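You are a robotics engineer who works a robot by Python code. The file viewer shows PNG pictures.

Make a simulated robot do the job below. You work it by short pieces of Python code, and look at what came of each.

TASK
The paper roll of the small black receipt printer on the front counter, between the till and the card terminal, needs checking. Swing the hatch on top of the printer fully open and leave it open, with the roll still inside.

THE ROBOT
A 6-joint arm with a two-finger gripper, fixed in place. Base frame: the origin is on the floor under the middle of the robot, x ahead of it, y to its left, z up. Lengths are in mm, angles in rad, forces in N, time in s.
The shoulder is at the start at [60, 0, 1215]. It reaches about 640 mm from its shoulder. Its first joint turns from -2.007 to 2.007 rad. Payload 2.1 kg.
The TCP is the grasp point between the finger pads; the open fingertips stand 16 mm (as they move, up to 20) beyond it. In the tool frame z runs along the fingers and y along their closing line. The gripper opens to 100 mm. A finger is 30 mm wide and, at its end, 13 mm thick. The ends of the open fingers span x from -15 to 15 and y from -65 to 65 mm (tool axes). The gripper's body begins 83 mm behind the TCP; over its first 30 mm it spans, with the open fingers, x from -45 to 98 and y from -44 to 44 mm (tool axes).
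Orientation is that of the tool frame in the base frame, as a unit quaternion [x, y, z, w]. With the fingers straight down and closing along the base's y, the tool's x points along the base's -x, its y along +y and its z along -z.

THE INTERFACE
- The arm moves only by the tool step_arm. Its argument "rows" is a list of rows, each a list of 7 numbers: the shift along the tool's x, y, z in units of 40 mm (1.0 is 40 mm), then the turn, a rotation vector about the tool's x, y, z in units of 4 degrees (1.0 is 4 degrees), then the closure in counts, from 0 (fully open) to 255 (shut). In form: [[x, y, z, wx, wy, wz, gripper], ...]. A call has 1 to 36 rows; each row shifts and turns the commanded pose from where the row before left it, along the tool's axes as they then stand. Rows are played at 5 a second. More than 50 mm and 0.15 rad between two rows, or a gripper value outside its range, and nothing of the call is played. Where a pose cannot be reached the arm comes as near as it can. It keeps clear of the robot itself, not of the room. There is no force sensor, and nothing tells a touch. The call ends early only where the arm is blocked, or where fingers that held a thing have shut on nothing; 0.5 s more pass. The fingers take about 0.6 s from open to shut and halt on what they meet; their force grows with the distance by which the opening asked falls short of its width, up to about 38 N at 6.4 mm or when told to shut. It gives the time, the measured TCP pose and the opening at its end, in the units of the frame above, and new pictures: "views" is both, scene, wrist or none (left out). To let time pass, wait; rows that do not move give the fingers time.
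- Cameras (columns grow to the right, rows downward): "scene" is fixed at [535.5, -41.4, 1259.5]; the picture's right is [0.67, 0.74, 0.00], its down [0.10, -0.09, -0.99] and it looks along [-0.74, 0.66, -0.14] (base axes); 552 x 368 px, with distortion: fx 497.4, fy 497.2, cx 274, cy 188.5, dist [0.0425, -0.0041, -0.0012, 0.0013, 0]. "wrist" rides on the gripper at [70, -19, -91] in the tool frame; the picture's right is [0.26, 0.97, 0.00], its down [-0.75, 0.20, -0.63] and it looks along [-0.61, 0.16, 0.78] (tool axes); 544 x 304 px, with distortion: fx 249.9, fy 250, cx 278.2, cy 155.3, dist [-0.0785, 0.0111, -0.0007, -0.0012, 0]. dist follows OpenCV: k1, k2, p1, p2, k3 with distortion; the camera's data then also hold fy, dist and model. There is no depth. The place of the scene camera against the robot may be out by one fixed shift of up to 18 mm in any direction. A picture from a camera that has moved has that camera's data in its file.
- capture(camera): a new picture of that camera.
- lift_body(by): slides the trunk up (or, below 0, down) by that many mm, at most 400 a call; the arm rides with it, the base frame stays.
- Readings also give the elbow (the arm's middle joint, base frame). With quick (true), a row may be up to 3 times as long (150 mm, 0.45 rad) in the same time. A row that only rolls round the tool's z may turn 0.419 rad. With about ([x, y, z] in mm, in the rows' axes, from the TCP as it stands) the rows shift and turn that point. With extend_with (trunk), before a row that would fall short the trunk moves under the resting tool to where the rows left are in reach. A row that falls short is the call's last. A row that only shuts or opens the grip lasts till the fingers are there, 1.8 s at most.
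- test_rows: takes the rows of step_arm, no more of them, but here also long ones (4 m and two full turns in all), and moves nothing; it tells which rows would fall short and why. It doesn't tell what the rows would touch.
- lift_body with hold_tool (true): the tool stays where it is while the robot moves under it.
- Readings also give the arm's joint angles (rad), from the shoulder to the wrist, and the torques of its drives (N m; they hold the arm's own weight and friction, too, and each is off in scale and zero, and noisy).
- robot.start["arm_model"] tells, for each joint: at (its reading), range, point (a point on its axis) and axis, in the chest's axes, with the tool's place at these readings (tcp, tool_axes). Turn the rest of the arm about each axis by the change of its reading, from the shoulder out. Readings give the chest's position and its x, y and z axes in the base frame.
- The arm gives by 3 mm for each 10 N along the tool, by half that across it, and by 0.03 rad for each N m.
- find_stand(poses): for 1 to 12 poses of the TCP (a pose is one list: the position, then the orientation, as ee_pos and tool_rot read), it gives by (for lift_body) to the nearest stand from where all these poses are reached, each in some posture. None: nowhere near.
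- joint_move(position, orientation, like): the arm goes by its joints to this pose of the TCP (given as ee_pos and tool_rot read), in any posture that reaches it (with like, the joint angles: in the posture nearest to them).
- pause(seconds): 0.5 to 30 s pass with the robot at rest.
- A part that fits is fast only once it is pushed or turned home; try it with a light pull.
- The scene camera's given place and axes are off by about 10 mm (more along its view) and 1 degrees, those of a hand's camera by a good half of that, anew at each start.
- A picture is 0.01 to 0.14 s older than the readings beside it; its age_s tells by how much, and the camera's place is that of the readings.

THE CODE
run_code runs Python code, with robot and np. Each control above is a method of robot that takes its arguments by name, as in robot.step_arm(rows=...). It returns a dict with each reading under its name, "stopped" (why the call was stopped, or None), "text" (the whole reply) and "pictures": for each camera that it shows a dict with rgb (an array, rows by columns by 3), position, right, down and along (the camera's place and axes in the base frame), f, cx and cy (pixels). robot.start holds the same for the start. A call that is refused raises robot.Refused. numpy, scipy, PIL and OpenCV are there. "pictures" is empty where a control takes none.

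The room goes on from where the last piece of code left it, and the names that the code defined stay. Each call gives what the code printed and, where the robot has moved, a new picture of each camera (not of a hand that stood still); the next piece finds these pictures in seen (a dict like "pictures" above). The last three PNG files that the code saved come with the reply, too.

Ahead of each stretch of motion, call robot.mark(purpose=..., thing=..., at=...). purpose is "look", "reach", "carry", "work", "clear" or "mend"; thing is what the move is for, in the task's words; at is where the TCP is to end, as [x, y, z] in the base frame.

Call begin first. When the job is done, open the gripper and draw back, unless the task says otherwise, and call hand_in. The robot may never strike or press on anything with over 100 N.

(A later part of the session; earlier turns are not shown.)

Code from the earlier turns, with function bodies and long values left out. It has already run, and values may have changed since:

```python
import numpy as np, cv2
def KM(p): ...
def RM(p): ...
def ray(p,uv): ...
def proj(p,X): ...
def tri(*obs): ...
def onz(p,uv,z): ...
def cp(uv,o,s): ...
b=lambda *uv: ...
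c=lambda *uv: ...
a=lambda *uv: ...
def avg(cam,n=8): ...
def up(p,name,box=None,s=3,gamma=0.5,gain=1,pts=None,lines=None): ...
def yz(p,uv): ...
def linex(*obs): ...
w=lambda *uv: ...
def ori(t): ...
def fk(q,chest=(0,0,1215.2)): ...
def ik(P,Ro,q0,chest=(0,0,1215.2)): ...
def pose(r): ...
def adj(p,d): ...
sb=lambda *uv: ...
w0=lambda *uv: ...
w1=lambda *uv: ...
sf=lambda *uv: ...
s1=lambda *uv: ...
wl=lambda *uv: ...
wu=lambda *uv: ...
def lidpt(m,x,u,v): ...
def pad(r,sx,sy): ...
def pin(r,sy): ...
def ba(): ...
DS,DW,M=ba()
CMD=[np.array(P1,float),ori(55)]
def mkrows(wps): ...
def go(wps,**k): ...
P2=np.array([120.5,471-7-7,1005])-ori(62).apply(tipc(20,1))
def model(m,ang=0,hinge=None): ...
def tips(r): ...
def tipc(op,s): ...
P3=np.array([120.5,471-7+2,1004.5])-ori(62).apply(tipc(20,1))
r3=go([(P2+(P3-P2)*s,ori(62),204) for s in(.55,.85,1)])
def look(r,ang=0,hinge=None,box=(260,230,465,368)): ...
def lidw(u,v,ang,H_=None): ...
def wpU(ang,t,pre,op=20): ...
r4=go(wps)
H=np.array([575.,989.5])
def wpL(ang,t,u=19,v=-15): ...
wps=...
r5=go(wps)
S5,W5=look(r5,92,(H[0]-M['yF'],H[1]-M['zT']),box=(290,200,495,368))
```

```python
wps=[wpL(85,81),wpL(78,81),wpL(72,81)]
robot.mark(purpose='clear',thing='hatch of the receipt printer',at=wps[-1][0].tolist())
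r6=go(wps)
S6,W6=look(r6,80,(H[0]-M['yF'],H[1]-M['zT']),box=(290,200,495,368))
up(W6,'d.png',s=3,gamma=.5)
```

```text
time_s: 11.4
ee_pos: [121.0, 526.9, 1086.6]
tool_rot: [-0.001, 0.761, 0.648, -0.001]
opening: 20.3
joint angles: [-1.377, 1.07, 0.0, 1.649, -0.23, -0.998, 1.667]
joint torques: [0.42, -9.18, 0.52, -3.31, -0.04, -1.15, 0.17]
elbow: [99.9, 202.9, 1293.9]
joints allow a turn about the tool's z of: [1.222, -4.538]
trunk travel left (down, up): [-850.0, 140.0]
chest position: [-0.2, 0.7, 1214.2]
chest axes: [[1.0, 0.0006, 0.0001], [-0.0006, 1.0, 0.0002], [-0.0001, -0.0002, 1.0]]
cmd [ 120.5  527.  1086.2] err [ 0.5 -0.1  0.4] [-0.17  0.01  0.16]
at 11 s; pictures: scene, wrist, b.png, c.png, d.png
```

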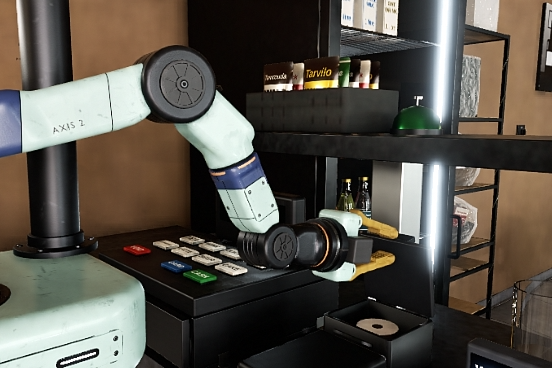

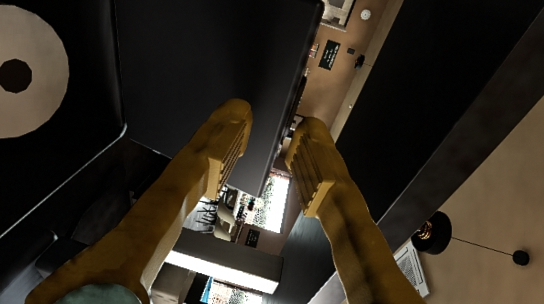

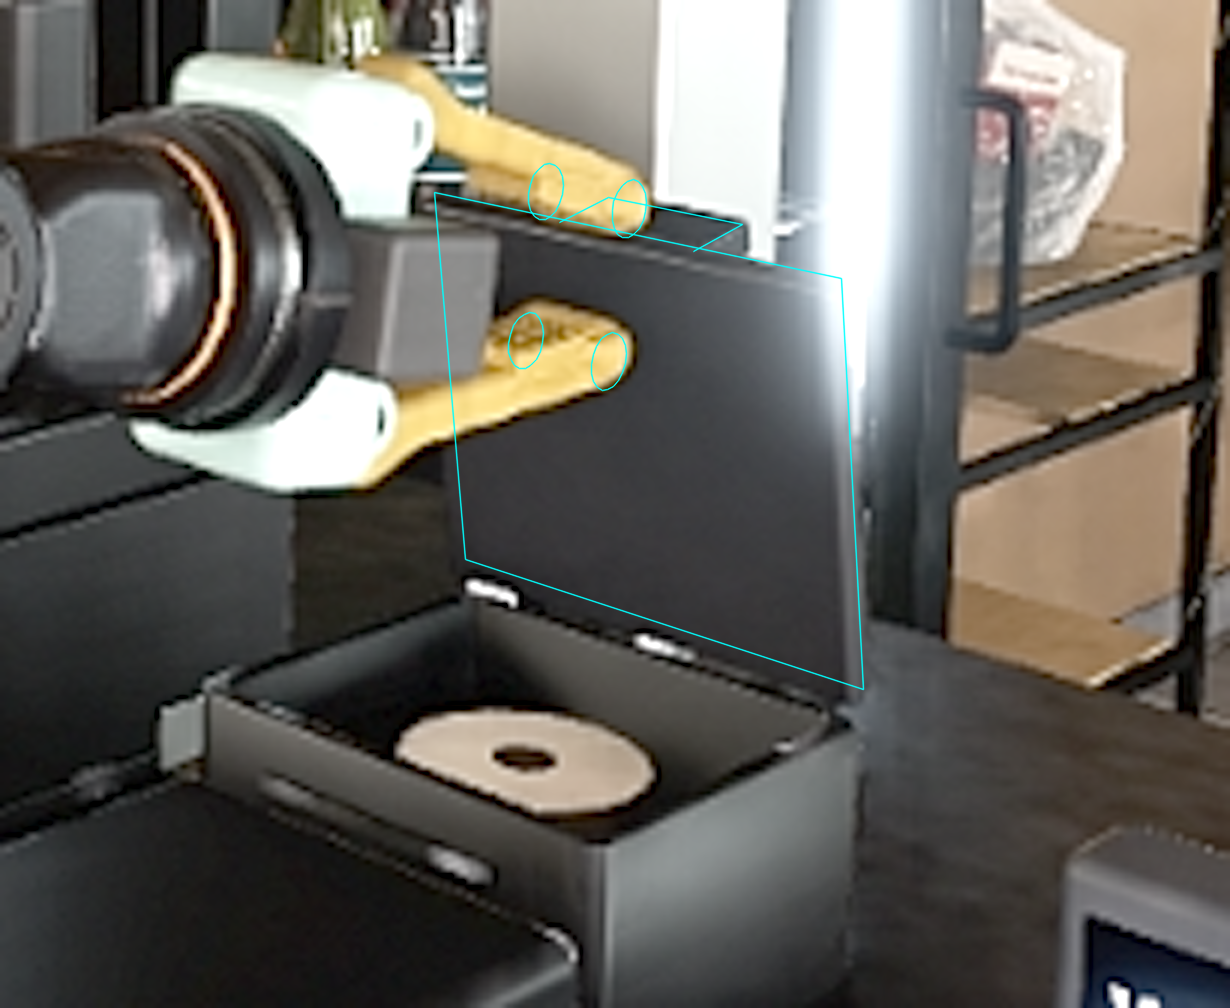

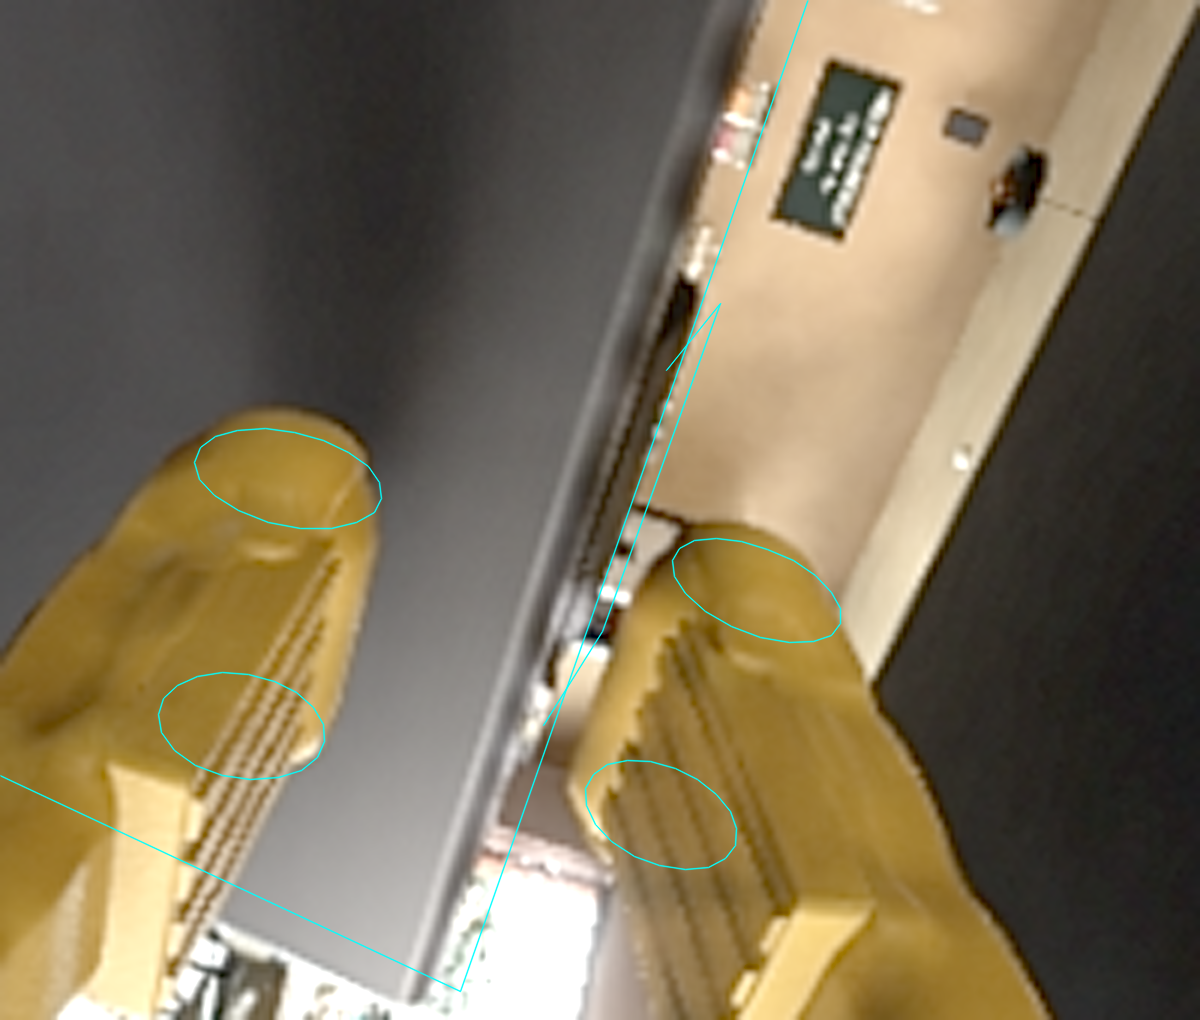

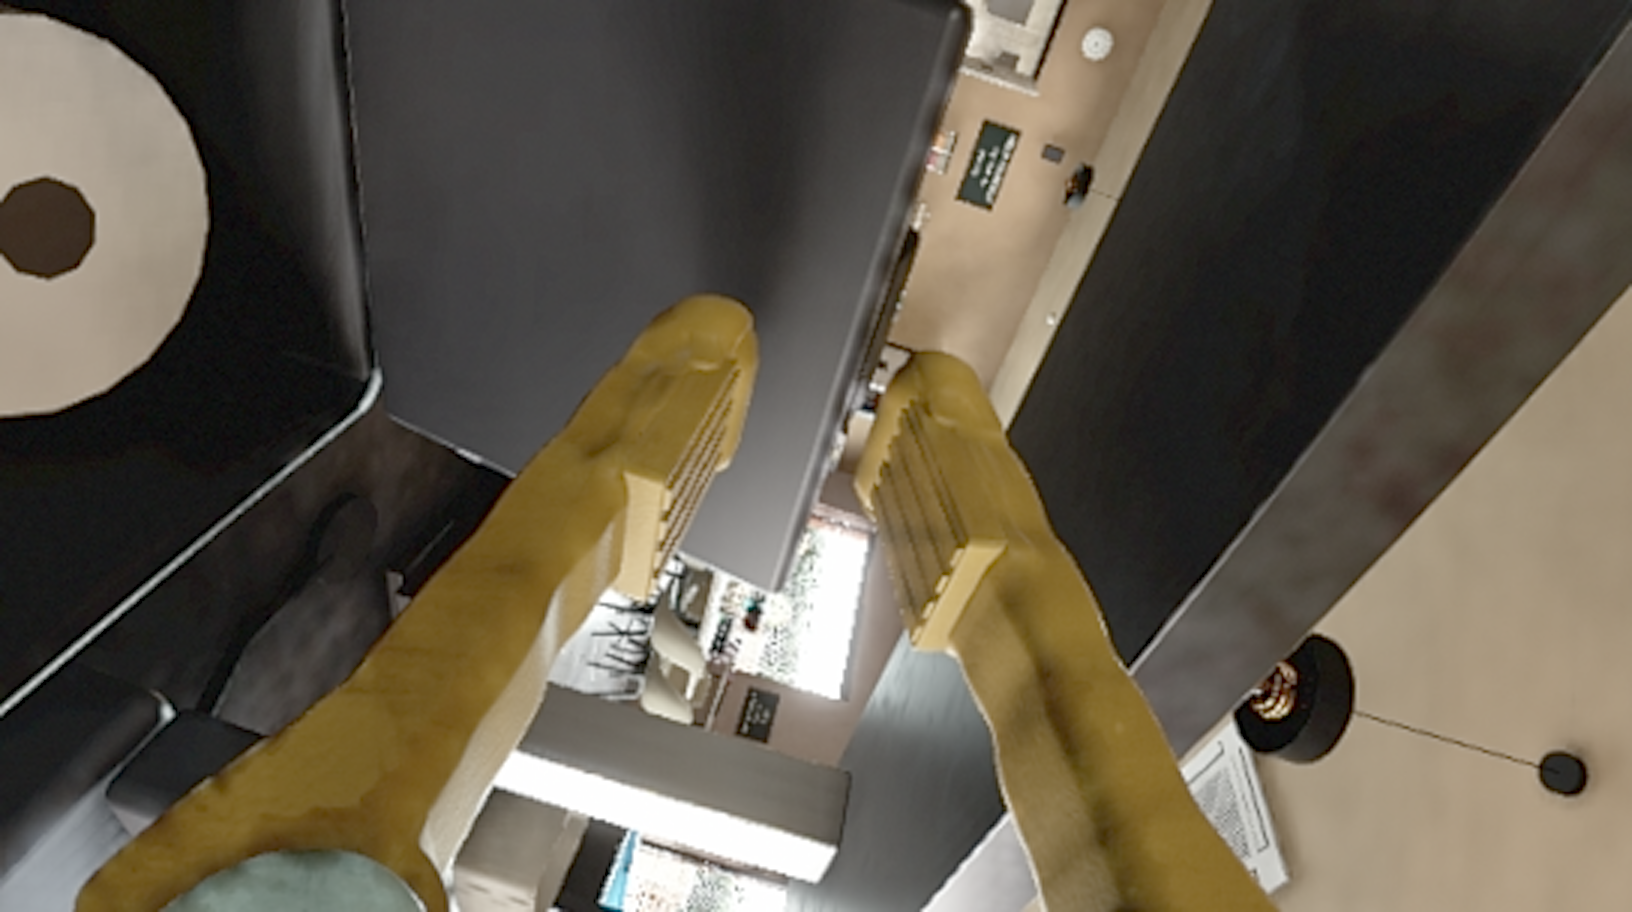

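```python
P7=np.array([120.5,435,1125]);Pa=CMD[0].copy()
wps=[(Pa+(P7-Pa)*s,ori(81-14*s),g) for s,g in [(.1,204),(.3,0),(.55,0),(.78,0),(.93,0),(1,0)]]
print(robot.test_rows(rows=mkrows(wps))['text'])
robot.mark(purpose='clear',thing='hatch of the receipt printer',at=P7.tolist())
r7=go(wps)
S7=avg('scene',4);W7=avg('wrist',4)
up(S7,'a.png',s=2.5,gamma=.6);up(W7,'c.png',s=2.5,gamma=.55)
up({'rgb':np.hstack([s['rgb'][220:350,385:450] for s in(S5,S6,S7)])},'b.png',s=7,gamma=.6,gain=1.2)
```

```text
every row is in reach
time_s: 13.0
ee_pos: [120.5, 436.3, 1125.0]
tool_rot: [0.001, 0.834, 0.552, 0.0]
opening: 99.0
joint angles: [-1.316, 0.538, 0.0, 2.222, -0.328, -0.803, 1.7]
joint torques: [0.41, -7.4, 0.66, -2.91, 0.0, -1.04, 0.09]
elbow: [94.5, 131.9, 1384.4]
joints allow a turn about the tool's z of: [1.222, -4.712]
trunk travel left (down, up): [-850.0, 140.0]
chest position: [-0.3, 1.1, 1214.2]
chest axes: [[1.0, 0.0, 0.0], [0.0, 1.0, -0.0001], [0.0, 0.0001, 1.0]]
cmd [ 120.5  435.  1125. ] err [0.  1.3 0. ] [-0.    0.06 -0.1 ]
at 13 s; pictures: scene, wrist, a.png, c.png, b.png
```

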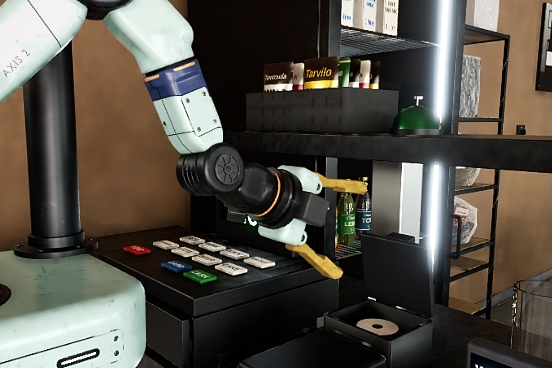

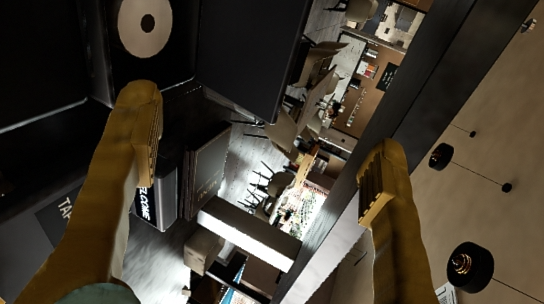

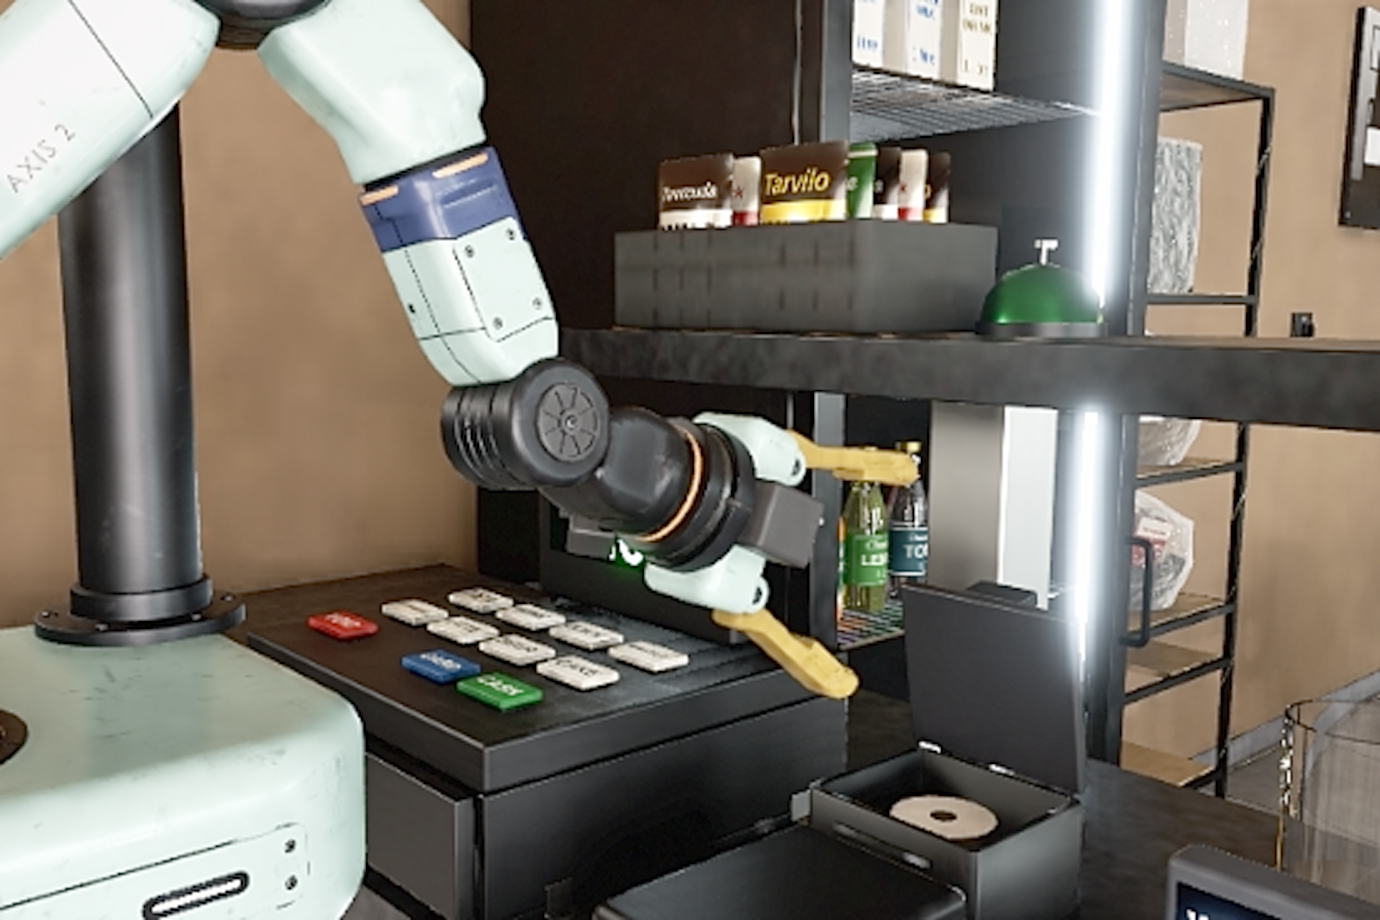

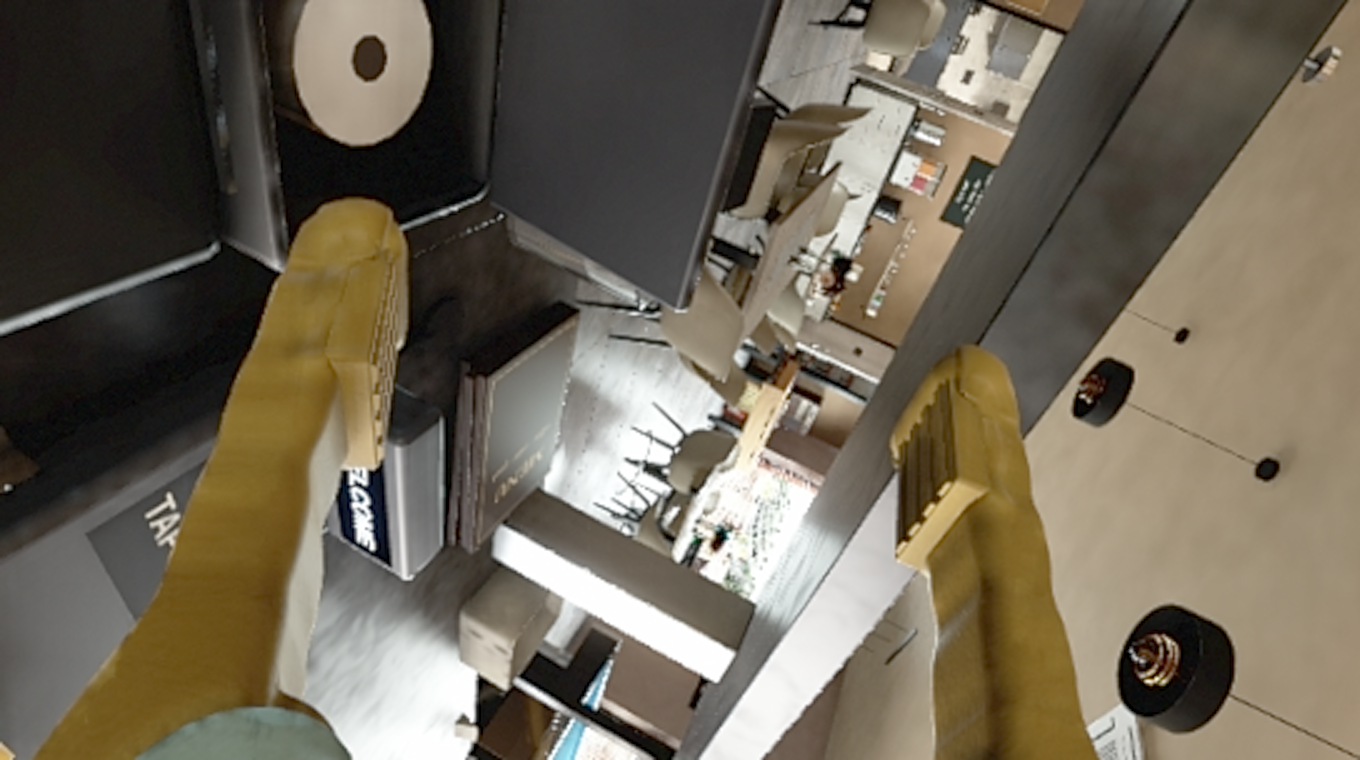

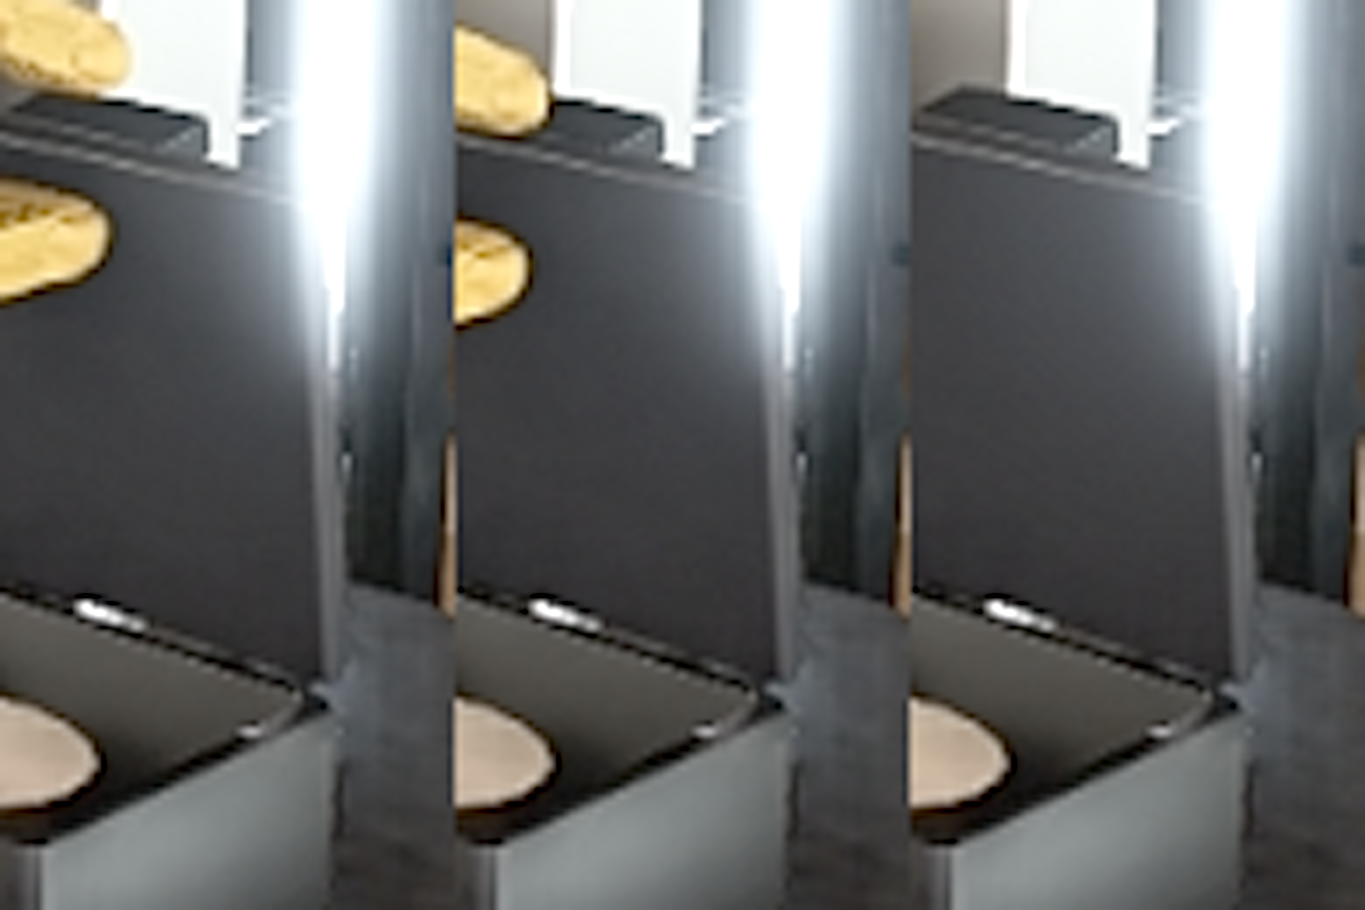

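Request:
hand_in()

```text
Handed in.
```

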